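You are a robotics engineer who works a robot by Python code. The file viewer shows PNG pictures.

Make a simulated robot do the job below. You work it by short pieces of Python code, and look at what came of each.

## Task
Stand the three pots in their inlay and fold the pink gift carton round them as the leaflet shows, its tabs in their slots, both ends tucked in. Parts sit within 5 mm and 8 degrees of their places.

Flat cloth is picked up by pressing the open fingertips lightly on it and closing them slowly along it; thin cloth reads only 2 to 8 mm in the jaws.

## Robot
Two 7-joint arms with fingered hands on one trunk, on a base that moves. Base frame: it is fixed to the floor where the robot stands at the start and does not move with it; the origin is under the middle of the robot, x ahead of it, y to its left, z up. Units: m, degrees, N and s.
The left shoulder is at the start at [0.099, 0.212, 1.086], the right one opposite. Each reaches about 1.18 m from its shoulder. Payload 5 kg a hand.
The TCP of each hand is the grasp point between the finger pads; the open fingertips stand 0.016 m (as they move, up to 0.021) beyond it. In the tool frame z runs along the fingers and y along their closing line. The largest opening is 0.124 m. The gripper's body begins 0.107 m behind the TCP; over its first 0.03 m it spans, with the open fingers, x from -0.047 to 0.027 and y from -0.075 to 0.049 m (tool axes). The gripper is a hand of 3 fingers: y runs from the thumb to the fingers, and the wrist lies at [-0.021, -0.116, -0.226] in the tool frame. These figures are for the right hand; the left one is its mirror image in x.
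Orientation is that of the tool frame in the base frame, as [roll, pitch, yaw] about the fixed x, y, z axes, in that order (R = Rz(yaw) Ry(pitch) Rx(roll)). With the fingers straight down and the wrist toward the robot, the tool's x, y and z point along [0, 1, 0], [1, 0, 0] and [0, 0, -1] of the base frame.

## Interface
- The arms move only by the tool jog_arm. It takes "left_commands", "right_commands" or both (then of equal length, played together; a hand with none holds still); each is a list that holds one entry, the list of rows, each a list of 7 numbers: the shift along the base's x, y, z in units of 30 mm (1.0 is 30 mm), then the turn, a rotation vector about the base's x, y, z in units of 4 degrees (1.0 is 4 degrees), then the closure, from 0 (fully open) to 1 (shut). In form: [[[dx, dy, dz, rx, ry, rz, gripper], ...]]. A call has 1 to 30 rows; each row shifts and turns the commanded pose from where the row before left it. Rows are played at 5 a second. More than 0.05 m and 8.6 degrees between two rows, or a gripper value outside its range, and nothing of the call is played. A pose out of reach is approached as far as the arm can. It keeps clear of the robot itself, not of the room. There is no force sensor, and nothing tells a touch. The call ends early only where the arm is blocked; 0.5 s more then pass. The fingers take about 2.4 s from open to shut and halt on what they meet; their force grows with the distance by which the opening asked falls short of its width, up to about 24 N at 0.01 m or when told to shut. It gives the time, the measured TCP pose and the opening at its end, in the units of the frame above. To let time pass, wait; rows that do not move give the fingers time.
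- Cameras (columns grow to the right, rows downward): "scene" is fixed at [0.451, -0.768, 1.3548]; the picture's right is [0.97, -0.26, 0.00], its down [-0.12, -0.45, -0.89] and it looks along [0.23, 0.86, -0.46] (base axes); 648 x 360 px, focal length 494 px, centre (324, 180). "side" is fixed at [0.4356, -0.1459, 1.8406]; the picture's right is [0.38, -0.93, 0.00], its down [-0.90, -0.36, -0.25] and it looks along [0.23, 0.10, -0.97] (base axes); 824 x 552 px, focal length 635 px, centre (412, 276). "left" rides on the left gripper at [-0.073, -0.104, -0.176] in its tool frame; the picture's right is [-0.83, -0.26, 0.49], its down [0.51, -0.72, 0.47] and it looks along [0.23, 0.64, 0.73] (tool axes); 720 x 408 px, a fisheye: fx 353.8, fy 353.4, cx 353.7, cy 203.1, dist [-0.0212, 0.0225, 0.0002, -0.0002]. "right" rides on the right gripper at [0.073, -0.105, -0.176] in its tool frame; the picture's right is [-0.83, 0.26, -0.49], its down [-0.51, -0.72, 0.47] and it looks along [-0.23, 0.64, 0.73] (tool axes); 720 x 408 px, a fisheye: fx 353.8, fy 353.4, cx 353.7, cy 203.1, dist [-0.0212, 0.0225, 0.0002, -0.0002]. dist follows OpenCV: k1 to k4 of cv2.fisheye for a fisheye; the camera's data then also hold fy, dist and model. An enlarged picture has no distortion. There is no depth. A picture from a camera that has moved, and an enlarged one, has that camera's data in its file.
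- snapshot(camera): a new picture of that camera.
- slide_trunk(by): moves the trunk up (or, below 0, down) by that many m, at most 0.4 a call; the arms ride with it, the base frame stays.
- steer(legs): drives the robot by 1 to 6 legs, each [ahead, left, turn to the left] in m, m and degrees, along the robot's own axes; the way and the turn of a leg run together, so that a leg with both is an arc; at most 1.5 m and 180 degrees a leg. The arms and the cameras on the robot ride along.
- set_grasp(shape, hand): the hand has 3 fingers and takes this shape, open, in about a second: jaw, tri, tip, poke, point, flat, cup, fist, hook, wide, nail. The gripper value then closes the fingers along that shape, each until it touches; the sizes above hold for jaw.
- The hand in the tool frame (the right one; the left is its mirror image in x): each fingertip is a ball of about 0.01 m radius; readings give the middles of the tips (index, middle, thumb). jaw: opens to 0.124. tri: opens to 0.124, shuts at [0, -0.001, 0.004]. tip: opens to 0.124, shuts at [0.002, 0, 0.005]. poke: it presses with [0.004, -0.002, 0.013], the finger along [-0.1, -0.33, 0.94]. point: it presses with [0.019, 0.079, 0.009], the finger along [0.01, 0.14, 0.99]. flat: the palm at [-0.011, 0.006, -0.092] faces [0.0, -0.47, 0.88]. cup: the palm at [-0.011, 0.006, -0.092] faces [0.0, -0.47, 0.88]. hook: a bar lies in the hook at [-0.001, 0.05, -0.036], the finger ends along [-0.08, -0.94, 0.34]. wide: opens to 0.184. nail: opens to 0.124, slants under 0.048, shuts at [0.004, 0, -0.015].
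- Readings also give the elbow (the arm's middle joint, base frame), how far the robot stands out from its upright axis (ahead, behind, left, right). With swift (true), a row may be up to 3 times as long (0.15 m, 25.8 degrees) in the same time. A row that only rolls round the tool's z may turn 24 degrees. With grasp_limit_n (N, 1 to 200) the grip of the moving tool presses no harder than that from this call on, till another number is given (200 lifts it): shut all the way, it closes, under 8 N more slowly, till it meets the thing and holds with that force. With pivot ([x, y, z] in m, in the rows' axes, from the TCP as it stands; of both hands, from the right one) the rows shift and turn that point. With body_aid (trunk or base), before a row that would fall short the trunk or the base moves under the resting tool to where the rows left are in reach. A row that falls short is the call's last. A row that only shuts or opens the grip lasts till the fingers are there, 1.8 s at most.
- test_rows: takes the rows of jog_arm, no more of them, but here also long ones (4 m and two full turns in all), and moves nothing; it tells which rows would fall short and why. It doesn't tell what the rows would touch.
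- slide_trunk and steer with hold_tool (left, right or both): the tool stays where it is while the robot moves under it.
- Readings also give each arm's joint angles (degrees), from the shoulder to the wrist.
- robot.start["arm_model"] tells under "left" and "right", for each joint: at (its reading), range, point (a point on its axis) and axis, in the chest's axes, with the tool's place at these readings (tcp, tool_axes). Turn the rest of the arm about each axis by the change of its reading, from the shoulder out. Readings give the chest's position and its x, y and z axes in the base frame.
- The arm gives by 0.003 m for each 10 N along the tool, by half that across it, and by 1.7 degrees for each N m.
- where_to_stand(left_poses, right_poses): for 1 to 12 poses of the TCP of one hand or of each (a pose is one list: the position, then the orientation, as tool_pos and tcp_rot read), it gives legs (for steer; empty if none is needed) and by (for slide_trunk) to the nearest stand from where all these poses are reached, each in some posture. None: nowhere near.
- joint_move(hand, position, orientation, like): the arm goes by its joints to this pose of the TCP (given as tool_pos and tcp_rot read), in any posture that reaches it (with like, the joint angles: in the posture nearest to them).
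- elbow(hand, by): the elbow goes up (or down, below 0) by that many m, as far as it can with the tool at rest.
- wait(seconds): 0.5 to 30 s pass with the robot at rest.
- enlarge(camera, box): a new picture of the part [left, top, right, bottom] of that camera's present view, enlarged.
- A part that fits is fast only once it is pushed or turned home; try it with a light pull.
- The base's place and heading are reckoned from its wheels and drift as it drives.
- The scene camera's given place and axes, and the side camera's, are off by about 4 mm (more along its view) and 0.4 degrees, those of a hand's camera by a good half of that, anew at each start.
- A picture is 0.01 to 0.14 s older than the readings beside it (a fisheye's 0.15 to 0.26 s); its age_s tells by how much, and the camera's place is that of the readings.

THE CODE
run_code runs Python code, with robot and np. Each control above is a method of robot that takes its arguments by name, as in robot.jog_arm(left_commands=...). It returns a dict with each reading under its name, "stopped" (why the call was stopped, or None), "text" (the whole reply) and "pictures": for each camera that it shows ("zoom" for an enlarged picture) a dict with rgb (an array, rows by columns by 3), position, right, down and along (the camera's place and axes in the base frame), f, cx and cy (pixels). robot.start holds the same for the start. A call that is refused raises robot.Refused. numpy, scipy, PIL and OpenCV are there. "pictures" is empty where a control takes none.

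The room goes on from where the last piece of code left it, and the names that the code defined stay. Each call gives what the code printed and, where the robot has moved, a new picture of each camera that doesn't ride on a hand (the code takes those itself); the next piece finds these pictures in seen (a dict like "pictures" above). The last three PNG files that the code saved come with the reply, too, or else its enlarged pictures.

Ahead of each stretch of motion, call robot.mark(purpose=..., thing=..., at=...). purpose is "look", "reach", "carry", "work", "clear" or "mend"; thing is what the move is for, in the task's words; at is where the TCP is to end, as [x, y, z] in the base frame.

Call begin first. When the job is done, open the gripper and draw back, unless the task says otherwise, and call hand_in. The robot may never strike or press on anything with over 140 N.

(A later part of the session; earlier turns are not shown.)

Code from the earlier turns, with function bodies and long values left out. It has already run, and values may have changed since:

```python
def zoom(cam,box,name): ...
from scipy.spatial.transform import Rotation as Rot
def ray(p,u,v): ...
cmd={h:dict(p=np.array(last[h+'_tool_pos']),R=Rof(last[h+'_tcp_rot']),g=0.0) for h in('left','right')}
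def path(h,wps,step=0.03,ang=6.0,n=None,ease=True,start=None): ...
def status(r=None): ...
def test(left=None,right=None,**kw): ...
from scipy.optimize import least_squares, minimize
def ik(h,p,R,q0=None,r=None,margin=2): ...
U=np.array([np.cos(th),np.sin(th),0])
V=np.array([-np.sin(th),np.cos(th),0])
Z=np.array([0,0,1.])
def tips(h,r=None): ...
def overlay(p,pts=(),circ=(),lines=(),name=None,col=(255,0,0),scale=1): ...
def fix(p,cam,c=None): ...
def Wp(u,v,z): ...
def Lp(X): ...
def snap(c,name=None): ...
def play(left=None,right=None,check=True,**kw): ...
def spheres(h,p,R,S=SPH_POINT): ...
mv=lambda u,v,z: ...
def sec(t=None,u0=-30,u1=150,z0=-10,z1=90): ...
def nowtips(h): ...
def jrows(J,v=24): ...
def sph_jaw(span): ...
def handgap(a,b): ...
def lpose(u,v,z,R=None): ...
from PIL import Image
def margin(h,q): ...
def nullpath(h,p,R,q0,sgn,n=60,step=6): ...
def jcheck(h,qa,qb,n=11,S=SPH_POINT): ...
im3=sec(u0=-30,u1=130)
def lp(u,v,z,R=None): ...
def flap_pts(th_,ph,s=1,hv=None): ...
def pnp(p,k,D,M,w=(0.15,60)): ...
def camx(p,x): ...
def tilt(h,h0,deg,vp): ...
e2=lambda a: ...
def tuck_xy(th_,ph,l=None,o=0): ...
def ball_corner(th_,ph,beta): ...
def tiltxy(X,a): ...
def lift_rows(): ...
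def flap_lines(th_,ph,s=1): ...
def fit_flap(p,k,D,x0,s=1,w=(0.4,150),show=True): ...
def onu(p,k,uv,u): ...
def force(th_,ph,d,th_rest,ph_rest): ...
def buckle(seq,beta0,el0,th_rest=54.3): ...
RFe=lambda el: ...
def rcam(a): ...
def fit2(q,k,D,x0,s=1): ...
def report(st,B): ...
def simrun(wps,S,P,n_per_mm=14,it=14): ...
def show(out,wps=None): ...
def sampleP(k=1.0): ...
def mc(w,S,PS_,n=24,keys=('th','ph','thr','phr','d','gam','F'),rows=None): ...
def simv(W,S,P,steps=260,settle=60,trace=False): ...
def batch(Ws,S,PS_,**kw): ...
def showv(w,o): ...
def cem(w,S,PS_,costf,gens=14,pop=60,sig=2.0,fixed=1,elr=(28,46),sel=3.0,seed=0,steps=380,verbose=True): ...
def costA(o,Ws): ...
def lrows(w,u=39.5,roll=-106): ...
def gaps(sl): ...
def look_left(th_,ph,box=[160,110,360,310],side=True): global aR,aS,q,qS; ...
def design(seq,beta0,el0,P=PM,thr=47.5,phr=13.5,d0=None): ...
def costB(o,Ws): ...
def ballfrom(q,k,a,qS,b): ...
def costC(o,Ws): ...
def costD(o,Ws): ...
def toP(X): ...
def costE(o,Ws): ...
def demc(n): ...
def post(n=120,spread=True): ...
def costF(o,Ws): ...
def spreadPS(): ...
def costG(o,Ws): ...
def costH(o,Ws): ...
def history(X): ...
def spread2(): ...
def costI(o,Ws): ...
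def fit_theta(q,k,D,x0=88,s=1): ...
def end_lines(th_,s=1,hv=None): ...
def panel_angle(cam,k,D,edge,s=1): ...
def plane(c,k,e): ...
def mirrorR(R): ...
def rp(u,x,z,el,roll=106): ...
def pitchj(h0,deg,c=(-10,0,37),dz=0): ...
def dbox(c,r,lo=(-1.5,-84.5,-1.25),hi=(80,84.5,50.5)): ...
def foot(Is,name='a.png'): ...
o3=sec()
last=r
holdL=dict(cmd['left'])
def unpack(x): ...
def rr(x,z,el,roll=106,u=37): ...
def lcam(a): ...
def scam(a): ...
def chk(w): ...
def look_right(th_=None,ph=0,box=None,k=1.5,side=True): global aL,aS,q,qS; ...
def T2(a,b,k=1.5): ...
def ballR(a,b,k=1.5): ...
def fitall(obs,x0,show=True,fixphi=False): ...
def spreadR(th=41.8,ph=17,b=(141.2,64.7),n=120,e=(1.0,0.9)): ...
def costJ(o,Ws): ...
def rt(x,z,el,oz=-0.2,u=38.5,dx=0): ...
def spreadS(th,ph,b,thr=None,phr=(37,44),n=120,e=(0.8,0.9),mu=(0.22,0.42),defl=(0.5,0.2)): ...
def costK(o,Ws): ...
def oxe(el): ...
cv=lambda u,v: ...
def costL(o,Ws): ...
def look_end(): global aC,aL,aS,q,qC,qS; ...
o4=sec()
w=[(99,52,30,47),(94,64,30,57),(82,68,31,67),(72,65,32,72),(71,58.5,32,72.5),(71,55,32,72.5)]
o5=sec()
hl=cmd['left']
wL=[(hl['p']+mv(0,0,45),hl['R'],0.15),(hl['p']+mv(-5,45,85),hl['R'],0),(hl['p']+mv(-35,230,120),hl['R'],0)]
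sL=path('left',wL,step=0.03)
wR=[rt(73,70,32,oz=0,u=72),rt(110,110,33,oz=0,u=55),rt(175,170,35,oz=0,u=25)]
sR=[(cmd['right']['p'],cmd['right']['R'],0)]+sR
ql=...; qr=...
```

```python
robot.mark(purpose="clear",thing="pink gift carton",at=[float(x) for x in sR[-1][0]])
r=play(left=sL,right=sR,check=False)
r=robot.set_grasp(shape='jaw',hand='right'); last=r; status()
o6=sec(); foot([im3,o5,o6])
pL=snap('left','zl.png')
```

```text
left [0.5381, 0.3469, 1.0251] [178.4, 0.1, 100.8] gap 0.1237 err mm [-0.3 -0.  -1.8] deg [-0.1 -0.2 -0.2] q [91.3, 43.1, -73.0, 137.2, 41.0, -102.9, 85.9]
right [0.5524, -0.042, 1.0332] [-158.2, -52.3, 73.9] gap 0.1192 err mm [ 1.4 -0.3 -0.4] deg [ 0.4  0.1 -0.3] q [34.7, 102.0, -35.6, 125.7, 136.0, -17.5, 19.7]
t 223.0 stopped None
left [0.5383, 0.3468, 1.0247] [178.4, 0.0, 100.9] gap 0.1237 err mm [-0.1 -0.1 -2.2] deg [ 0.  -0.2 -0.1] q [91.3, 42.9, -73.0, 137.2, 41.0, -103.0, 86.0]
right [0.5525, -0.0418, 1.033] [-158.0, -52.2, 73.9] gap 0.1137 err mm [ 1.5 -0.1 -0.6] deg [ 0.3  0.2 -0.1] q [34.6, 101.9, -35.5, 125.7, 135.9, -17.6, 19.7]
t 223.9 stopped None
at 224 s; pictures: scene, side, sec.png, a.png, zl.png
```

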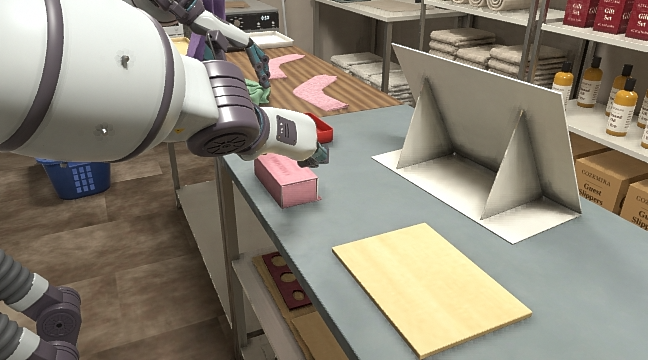

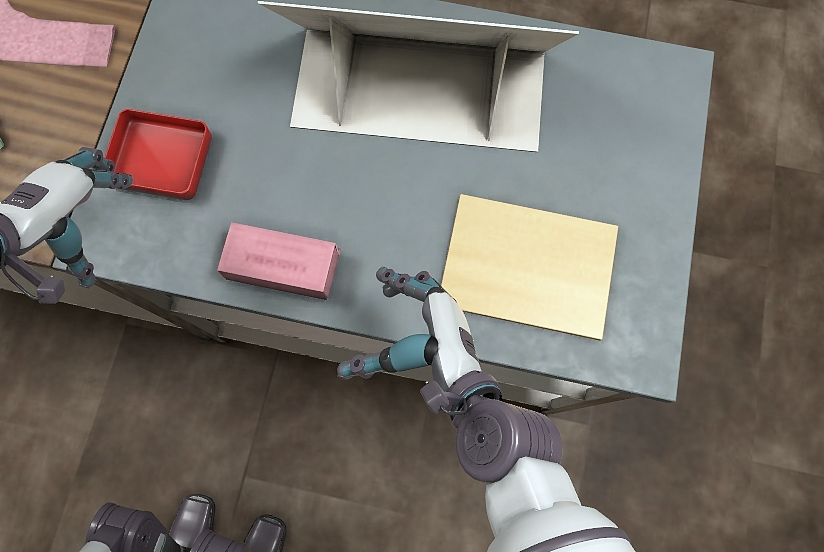

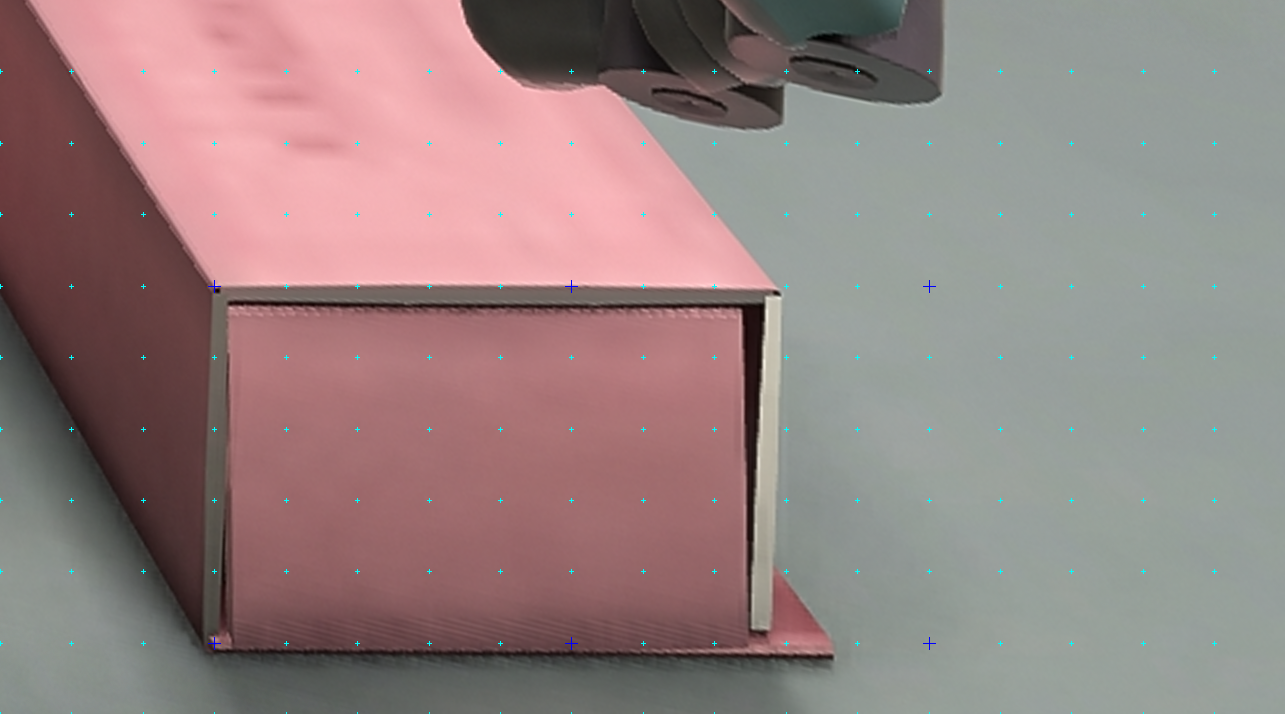

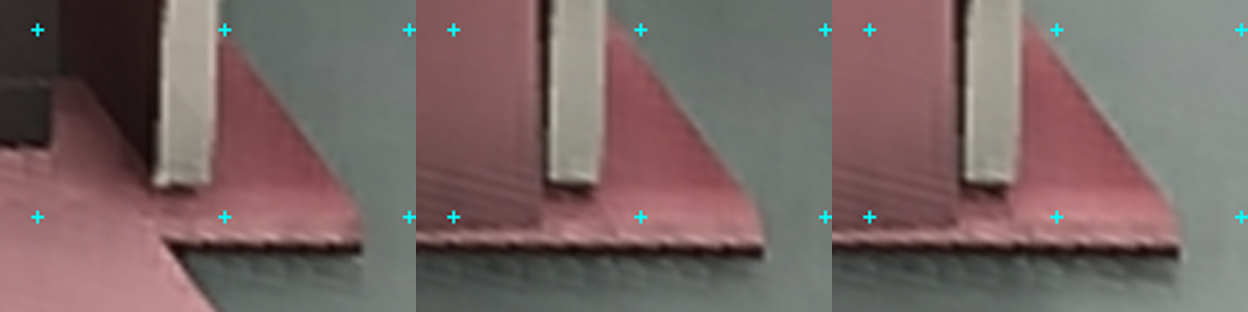

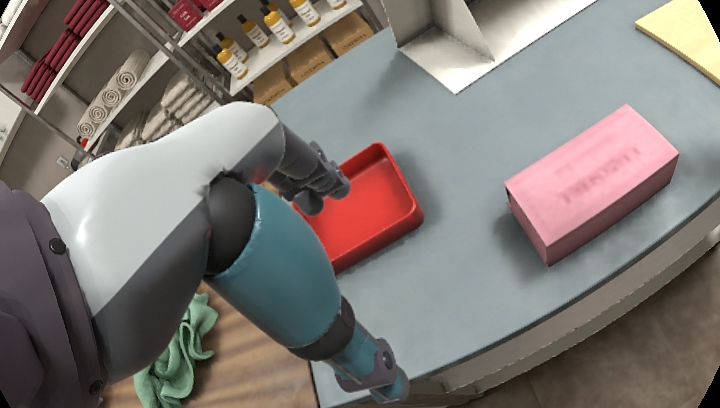

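```python
a1=zoom('left',[490,165,580,275],'zl.png')
r=robot.wait(seconds=6); last=r
a2=zoom('left',[490,165,580,275],'zl.png')
o7=sec(); foot([o5,o6,o7])
Image.fromarray(np.hstack([a1['rgb'],a2['rgb']])).save('zl.png')
q2=fix(a2,'left')
import os; os.remove('sec.png')
aS=zoom('side',[205,210,355,310],'z2.png')
```

```text
at 230 s; pictures: scene, side, a.png, zl.png, z2.png
```

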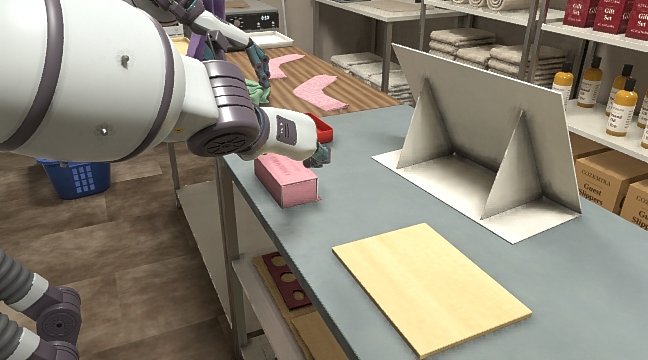

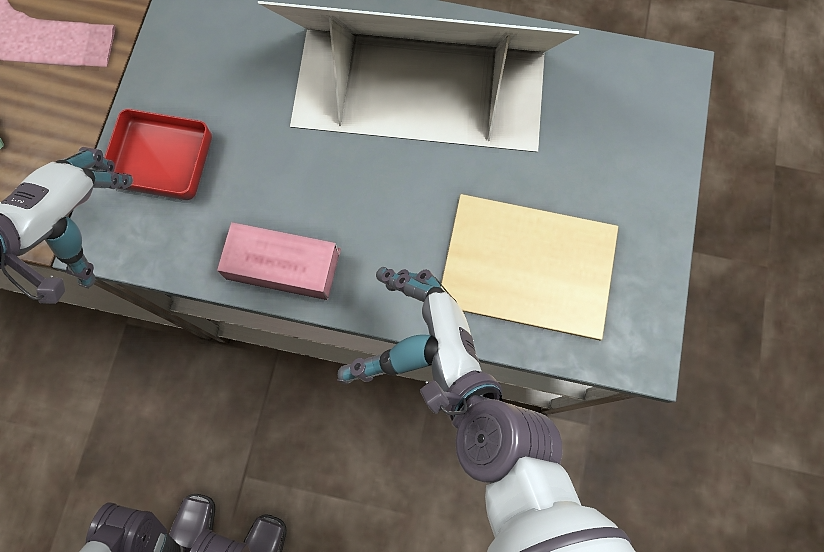

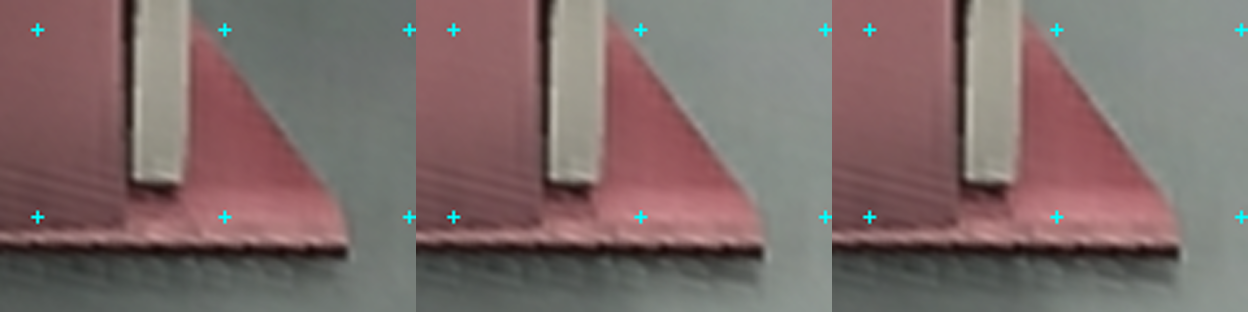

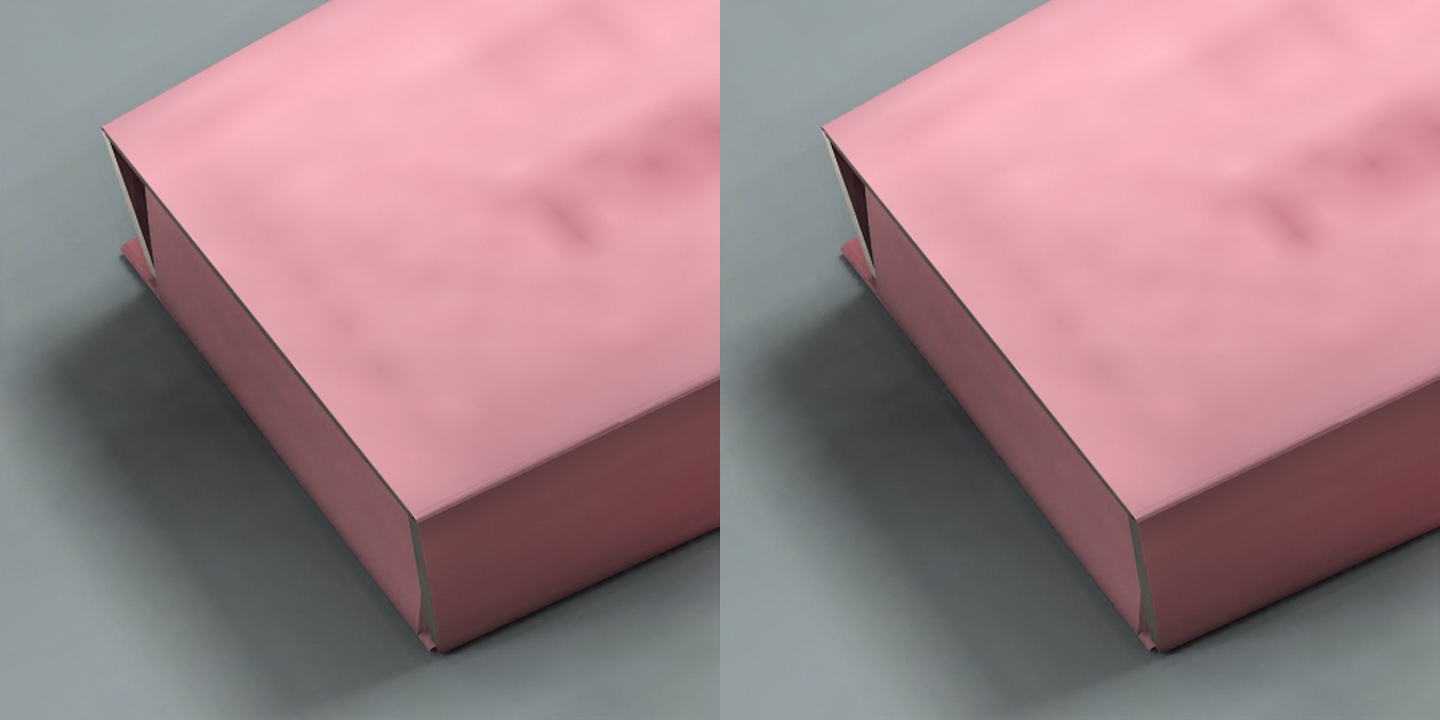

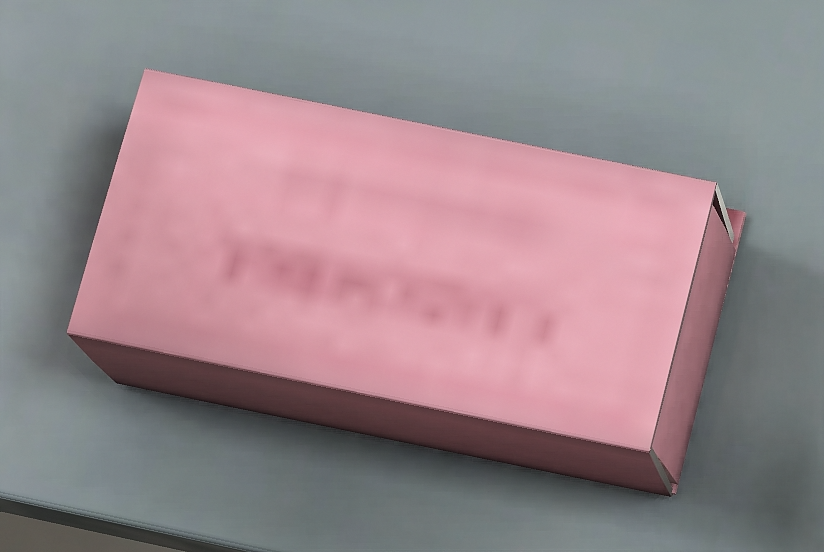

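```python
a3=zoom('left',[498,175,534,225],'z.png'); q1_=fix(a1,'left')
Mx=dict(C3=(79.5,83.4,49.7),C2=(0.6,83.4,50.0),c1=(-0.6,83.2,-0.6),far=(86.5,84.8,0.4),rn=(2.7,84.5,0.6),foot=(77.2,83.4,2.3))
Dx=dict(C3=(103,127),C2=(416,520),c1=(439,652),far=(121,253),rn=(419,632),foot=(153,276))
x_=pnp(q1_,1,Dx,Mx,w=(0.3,150)); qq=camx(q1_,x_)
for uv in[(145,183),(149,230),(153,262)]:
    o_,d_=ray(qq,*uv); A=Lp(o_); Dd_=Lp(o_+d_)-A; t=(74.9-A[0])/Dd_[0]; X=A+t*Dd_
    print(uv,X.round(1),'theta',round(np.degrees(np.arctan2(X[2],X[1]-83.7)+np.arcsin(1.25/np.hypot(X[2],X[1]-83.7))),1))
overlay(qq,lines=[[Wp(74.9,83.7+1.25+l*np.cos(np.radians(t)),l*np.sin(np.radians(t))) for l in(0,45.5)] for t in(90,95,98)],name='zl.png',scale=2,col=(0,0,255));
```

```text
pnp [-0.8  3.5  3.3] [-0.03  0.15  0.51] res 4.7
(145, 183) [74.9 81.  36. ] theta 96.2
(149, 230) [74.9 82.6 21.8] theta 96.1
(153, 262) [74.9 83.6 11.3] theta 97.0
at 230 s; pictures: z.png, zl.png
```

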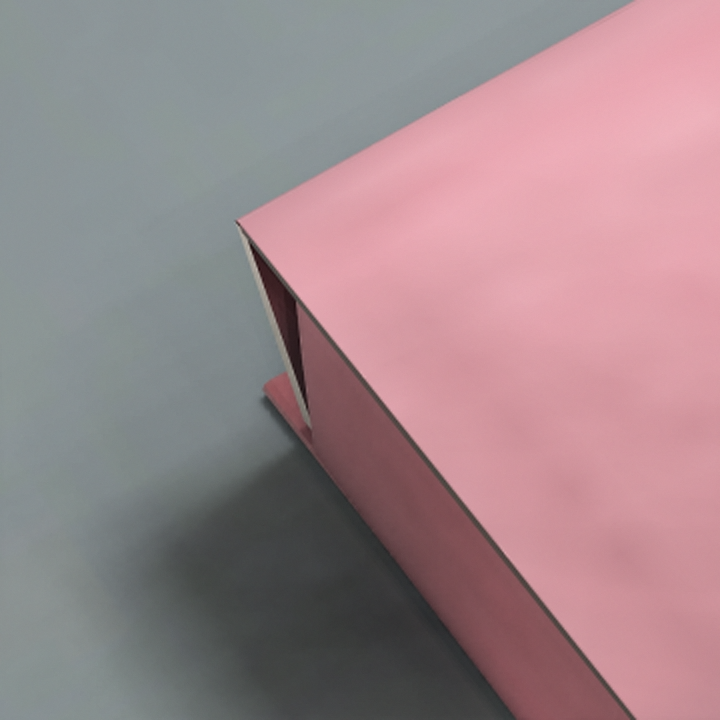

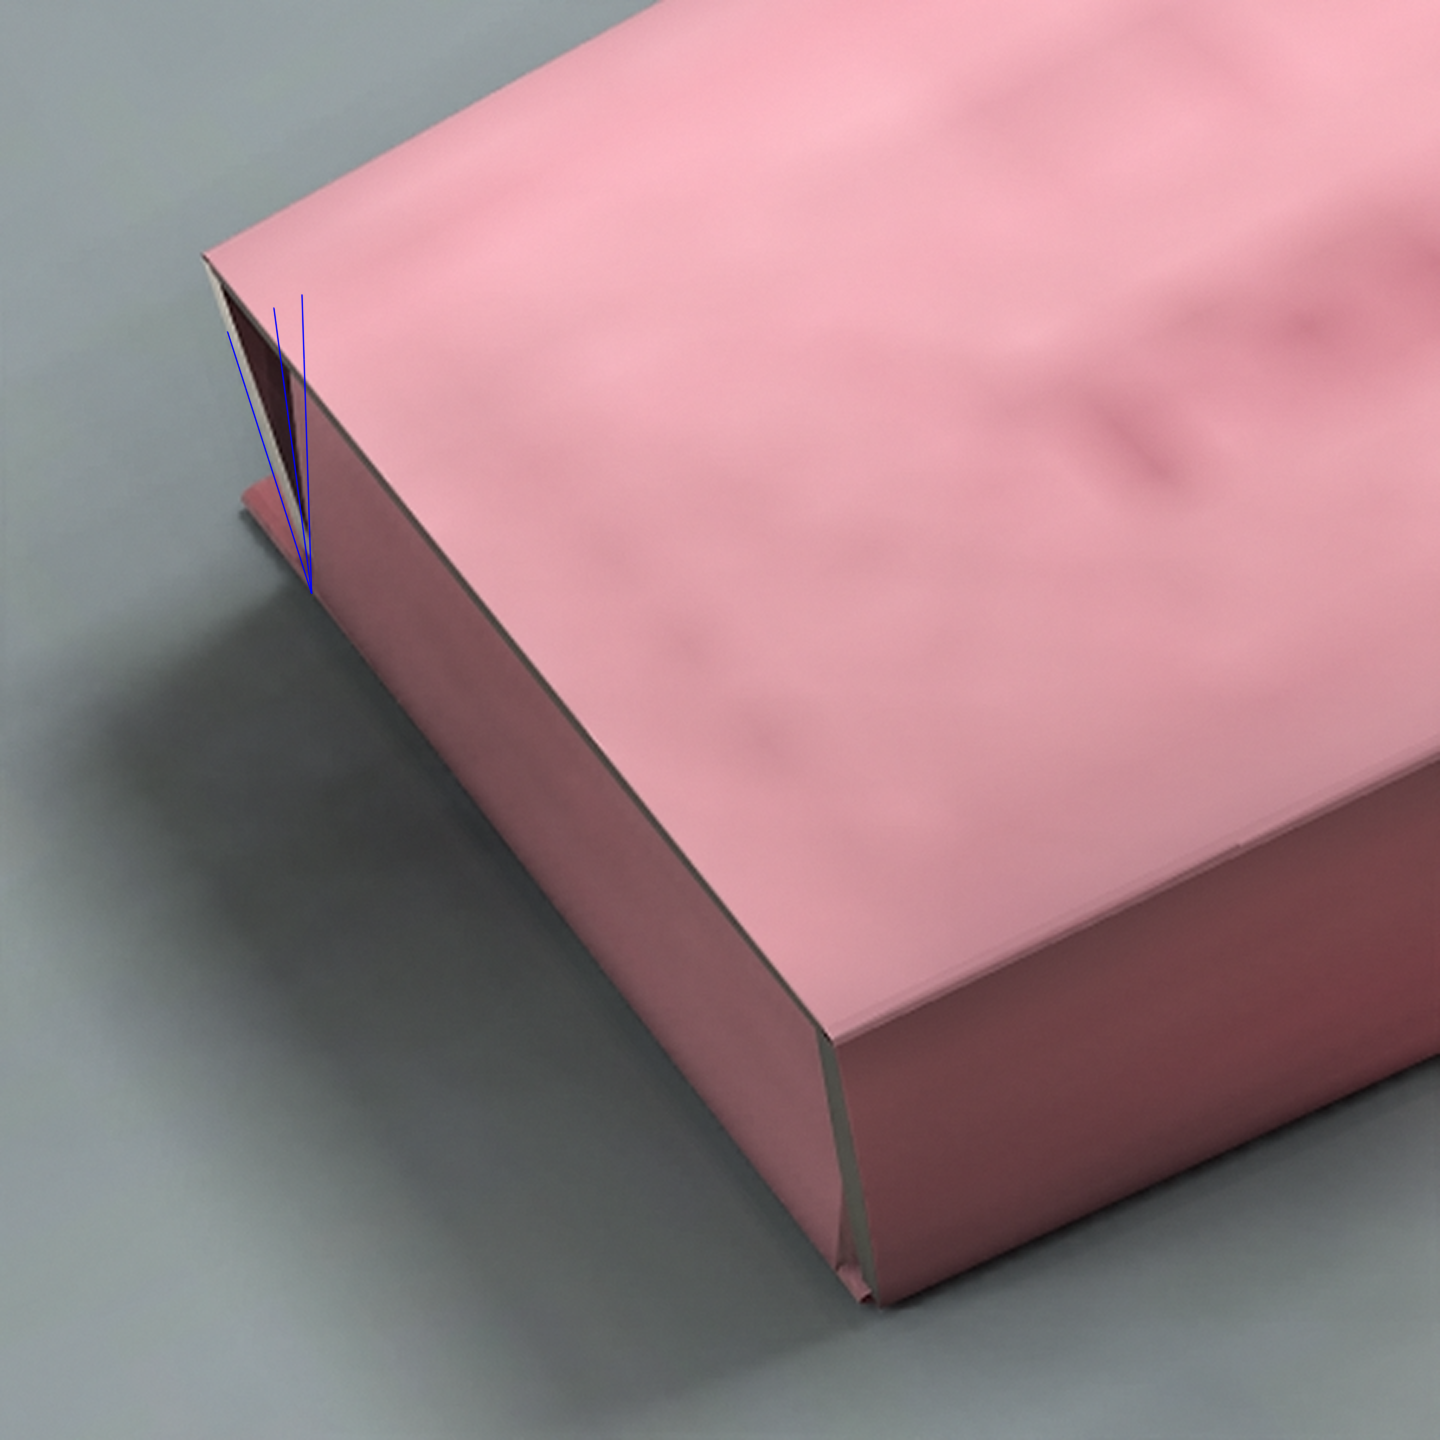

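```python
zA=zoom('left',[503,181,521,211],'z1.png'); zB=zoom('left',[530,238,560,270],'z2.png'); zC=zoom('left',[495,95,690,275],'z3.png')
```

```text
at 230 s; pictures: z1.png, z2.png, z3.png
```

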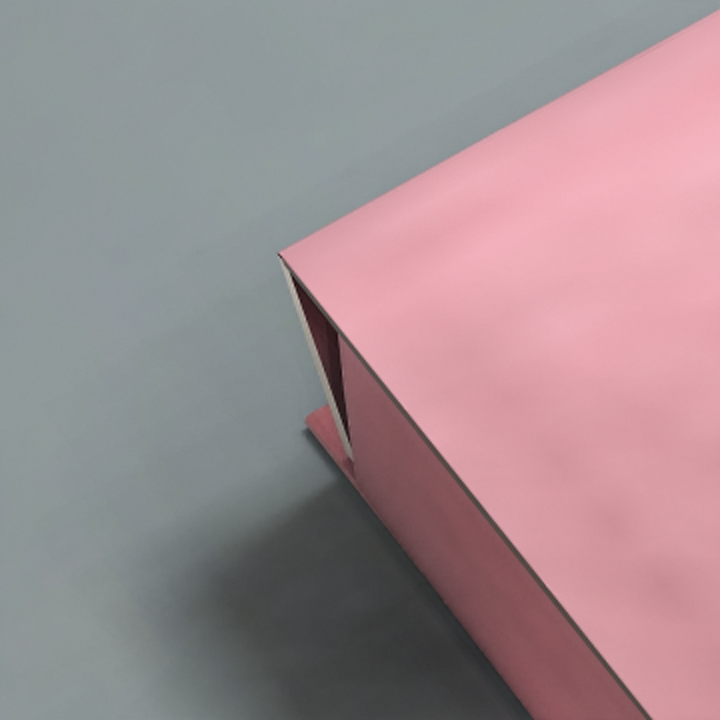

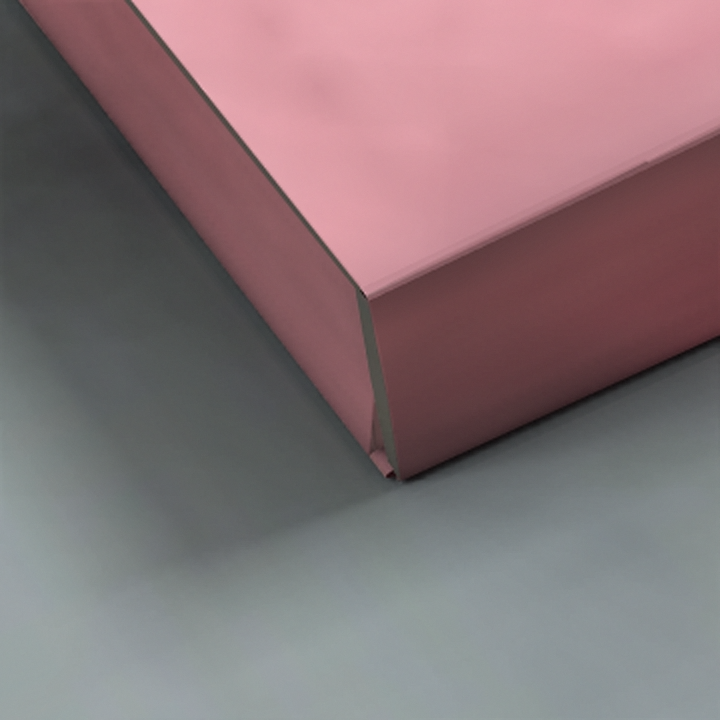

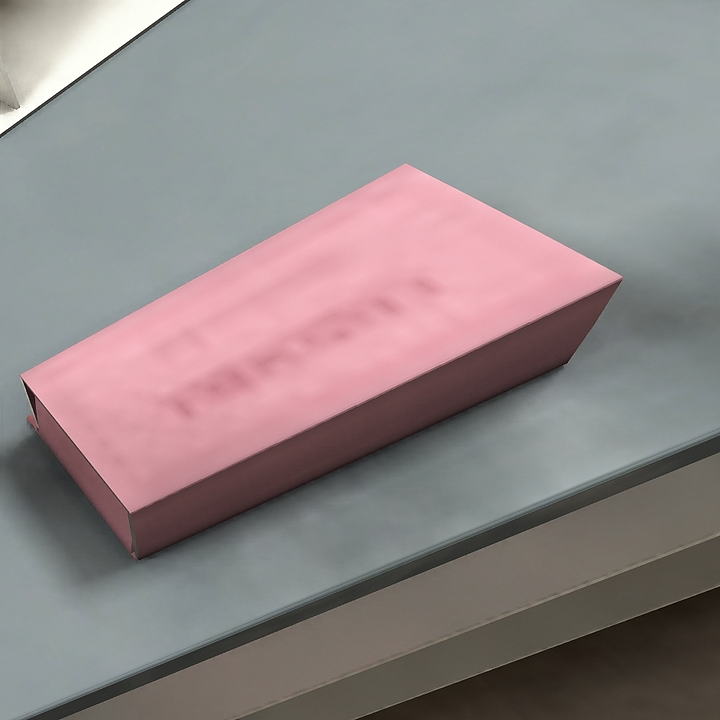

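```python
from scipy.ndimage import map_coordinates,gaussian_filter1d
def edgefit(p,a,b,w=4,ch=None,sign=0,n=60):
    I=p['rgb'].astype(float); a=np.array(a,float);b=np.array(b,float); d=(b-a)/np.linalg.norm(b-a); nn=np.array([-d[1],d[0]]); ss=np.arange(-w,w+.01,0.25); pts=[]
    G=I@np.array(ch if ch is not None else [1,1,1.])
    for t in np.linspace(0,1,n):
        X=a+t*(b-a)+ss[:,None]*nn; pr=np.mean([map_coordinates(G,[(X+k*d)[:,1],(X+k*d)[:,0]],order=3 if False else 1) for k in(-1,0,1)],0)
        g=gaussian_filter1d(pr,3,order=1); g=np.abs(g) if sign==0 else g*sign; i=np.clip(g.argmax(),1,len(g)-2); o=0.5*(g[i-1]-g[i+1])/(g[i-1]-2*g[i]+g[i+1]-1e-9)
        pts.append(a+t*(b-a)+(ss[i]+np.clip(o,-1,1)*0.25)*nn)
    pts=np.array(pts); s=(pts-a)@d; e=(pts-a)@nn; k=np.ones(len(s),bool)
    for _ in range(3): c=np.polyfit(s[k],e[k],1); r=e-np.polyval(c,s); k=np.abs(r)<max(2*r[k].std(),0.2)
    L=np.linalg.norm(b-a); A=a+np.polyval(c,0)*nn; B_=b+np.polyval(c,L)*nn; q_=fix(p,'left')
    N=np.cross(ray(q_,*A)[1],ray(q_,*B_)[1]); N/=np.linalg.norm(N)
    return np.array([N@U,N@V,N@Z]),A.round(1),B_.round(1),round(r[k].std(),2),np.degrees(np.arccos(ray(q_,*A)[1]@ray(q_,*B_)[1]))
red=[1,-1,0]
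E=dict(panel=edgefit(zA,(340,345),(350,425),3,[1,0,0]),fwall=edgefit(zA,(283,270),(320,378),3),fwall_in=edgefit(zA,(296,290),(343,420),3),
 topfront=edgefit(zC,(30,370),(400,167),4,red),toprear=edgefit(zC,(140,510),(612,283),4),rearbot=edgefit(zC,(150,554),(555,371),4,red),
 topend=edgefit(zB,(140,10),(355,282),4,sign=0),hinge=edgefit(zB,(25,6),(360,442),5,red),rwall=edgefit(zB,(370,305),(398,455),4,red),rwall2=edgefit(zC,(618,286),(571,356),3,red),topend2=edgefit(zC,(412,167),(615,274),3,red))
for k,v in E.items(): print(k,v[1:],)
sn=lambda a:np.sin(np.radians(a));cs_=lambda a:np.cos(np.radians(a))
DIR=dict(fwall=(sn(2.2),0,cs_(2.2)),fwall_in=(sn(2.2),0,cs_(2.2)),topfront=(0,1,0),toprear=(0,1,0),rearbot=(0,1,0),topend=(1,0,-sn(.5)),topend2=(1,0,-sn(.5)),hinge=(1,0,0),rwall=(sn(1.5),0,cs_(1.5)),rwall2=(sn(1.5),0,cs_(1.5)))
f=lambda x:np.r_[[np.degrees(Rot.from_rotvec(x).apply(E[k][0])@np.array(d))*min(E[k][4],12)/3 for k,d in DIR.items()],np.degrees(x)*0.3]
s=least_squares(f,np.zeros(3),loss='soft_l1',f_scale=0.3); print(np.degrees(s.x).round(2),dict(zip(DIR,s.fun.round(2).tolist())))
for x in(np.zeros(3),s.x):
    N=Rot.from_rotvec(x).apply(E['panel'][0]); print('theta',(np.degrees(np.arctan2(-N[1],N[2]))%180).round(2),[ (k,(np.degrees(np.arctan2(-(Rot.from_rotvec(x).apply(E[k][0]))[1],(Rot.from_rotvec(x).apply(E[k][0]))[2]+(Rot.from_rotvec(x).apply(E[k][0]))[0]*sn(2.2)))%180).round(2)) for k in('fwall','fwall_in')])
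```

```text
panel (array([338.5, 345.2]), array([348.1, 425.2]), np.float64(0.13), np.float64(1.5512939123275837))
fwall (array([282.7, 270.1]), array([319.5, 378.2]), np.float64(0.15), np.float64(2.1984662196553155))
fwall_in (array([295.6, 290.1]), array([341.5, 420.5]), np.float64(0.12), np.float64(2.6513375914369117))
topfront (array([ 29.3, 368.8]), array([399.3, 165.7]), np.float64(0.06), np.float64(22.636976426566992))
toprear (array([139.2, 508.4]), array([611.7, 282.3]), np.float64(0.13), np.float64(24.50903584167715))
rearbot (array([150.2, 554.5]), array([554. , 368.8]), np.float64(0.11), np.float64(21.797988705141012))
topend (array([139.4,  10.5]), array([355.4, 281.7]), np.float64(0.07), np.float64(5.967887240678985))
hinge (array([24.4,  6.5]), array([358.7, 443. ]), np.float64(0.12), np.float64(9.499450189005103))
rwall (array([368.9, 305.2]), array([397. , 455.2]), np.float64(0.36), np.float64(2.65959930431813))
rwall2 (array([618.4, 286.3]), array([571.9, 356.6]), np.float64(0.28), np.float64(3.7066149252209866))
topend2 (array([412.6, 165.8]), array([615.9, 272.4]), np.float64(0.12), np.float64(9.997525386893107))
[0.29 0.5  0.59] {'fwall': 0.2, 'fwall_in': -0.11, 'topfront': 0.17, 'toprear': -0.07, 'rearbot': -0.01, 'topend': 0.06, 'topend2': 0.39, 'hinge': -0.77, 'rwall': -0.14, 'rwall2': -0.53}
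theta 95.4 [('fwall', np.float64(90.16)), ('fwall_in', np.float64(89.74))]
theta 95.43 [('fwall', np.float64(90.28)), ('fwall_in', np.float64(89.87))]
at 230 s; pictures: none, as the robot has not moved
```

Request:
hand_in()

```text
Handed in.
```

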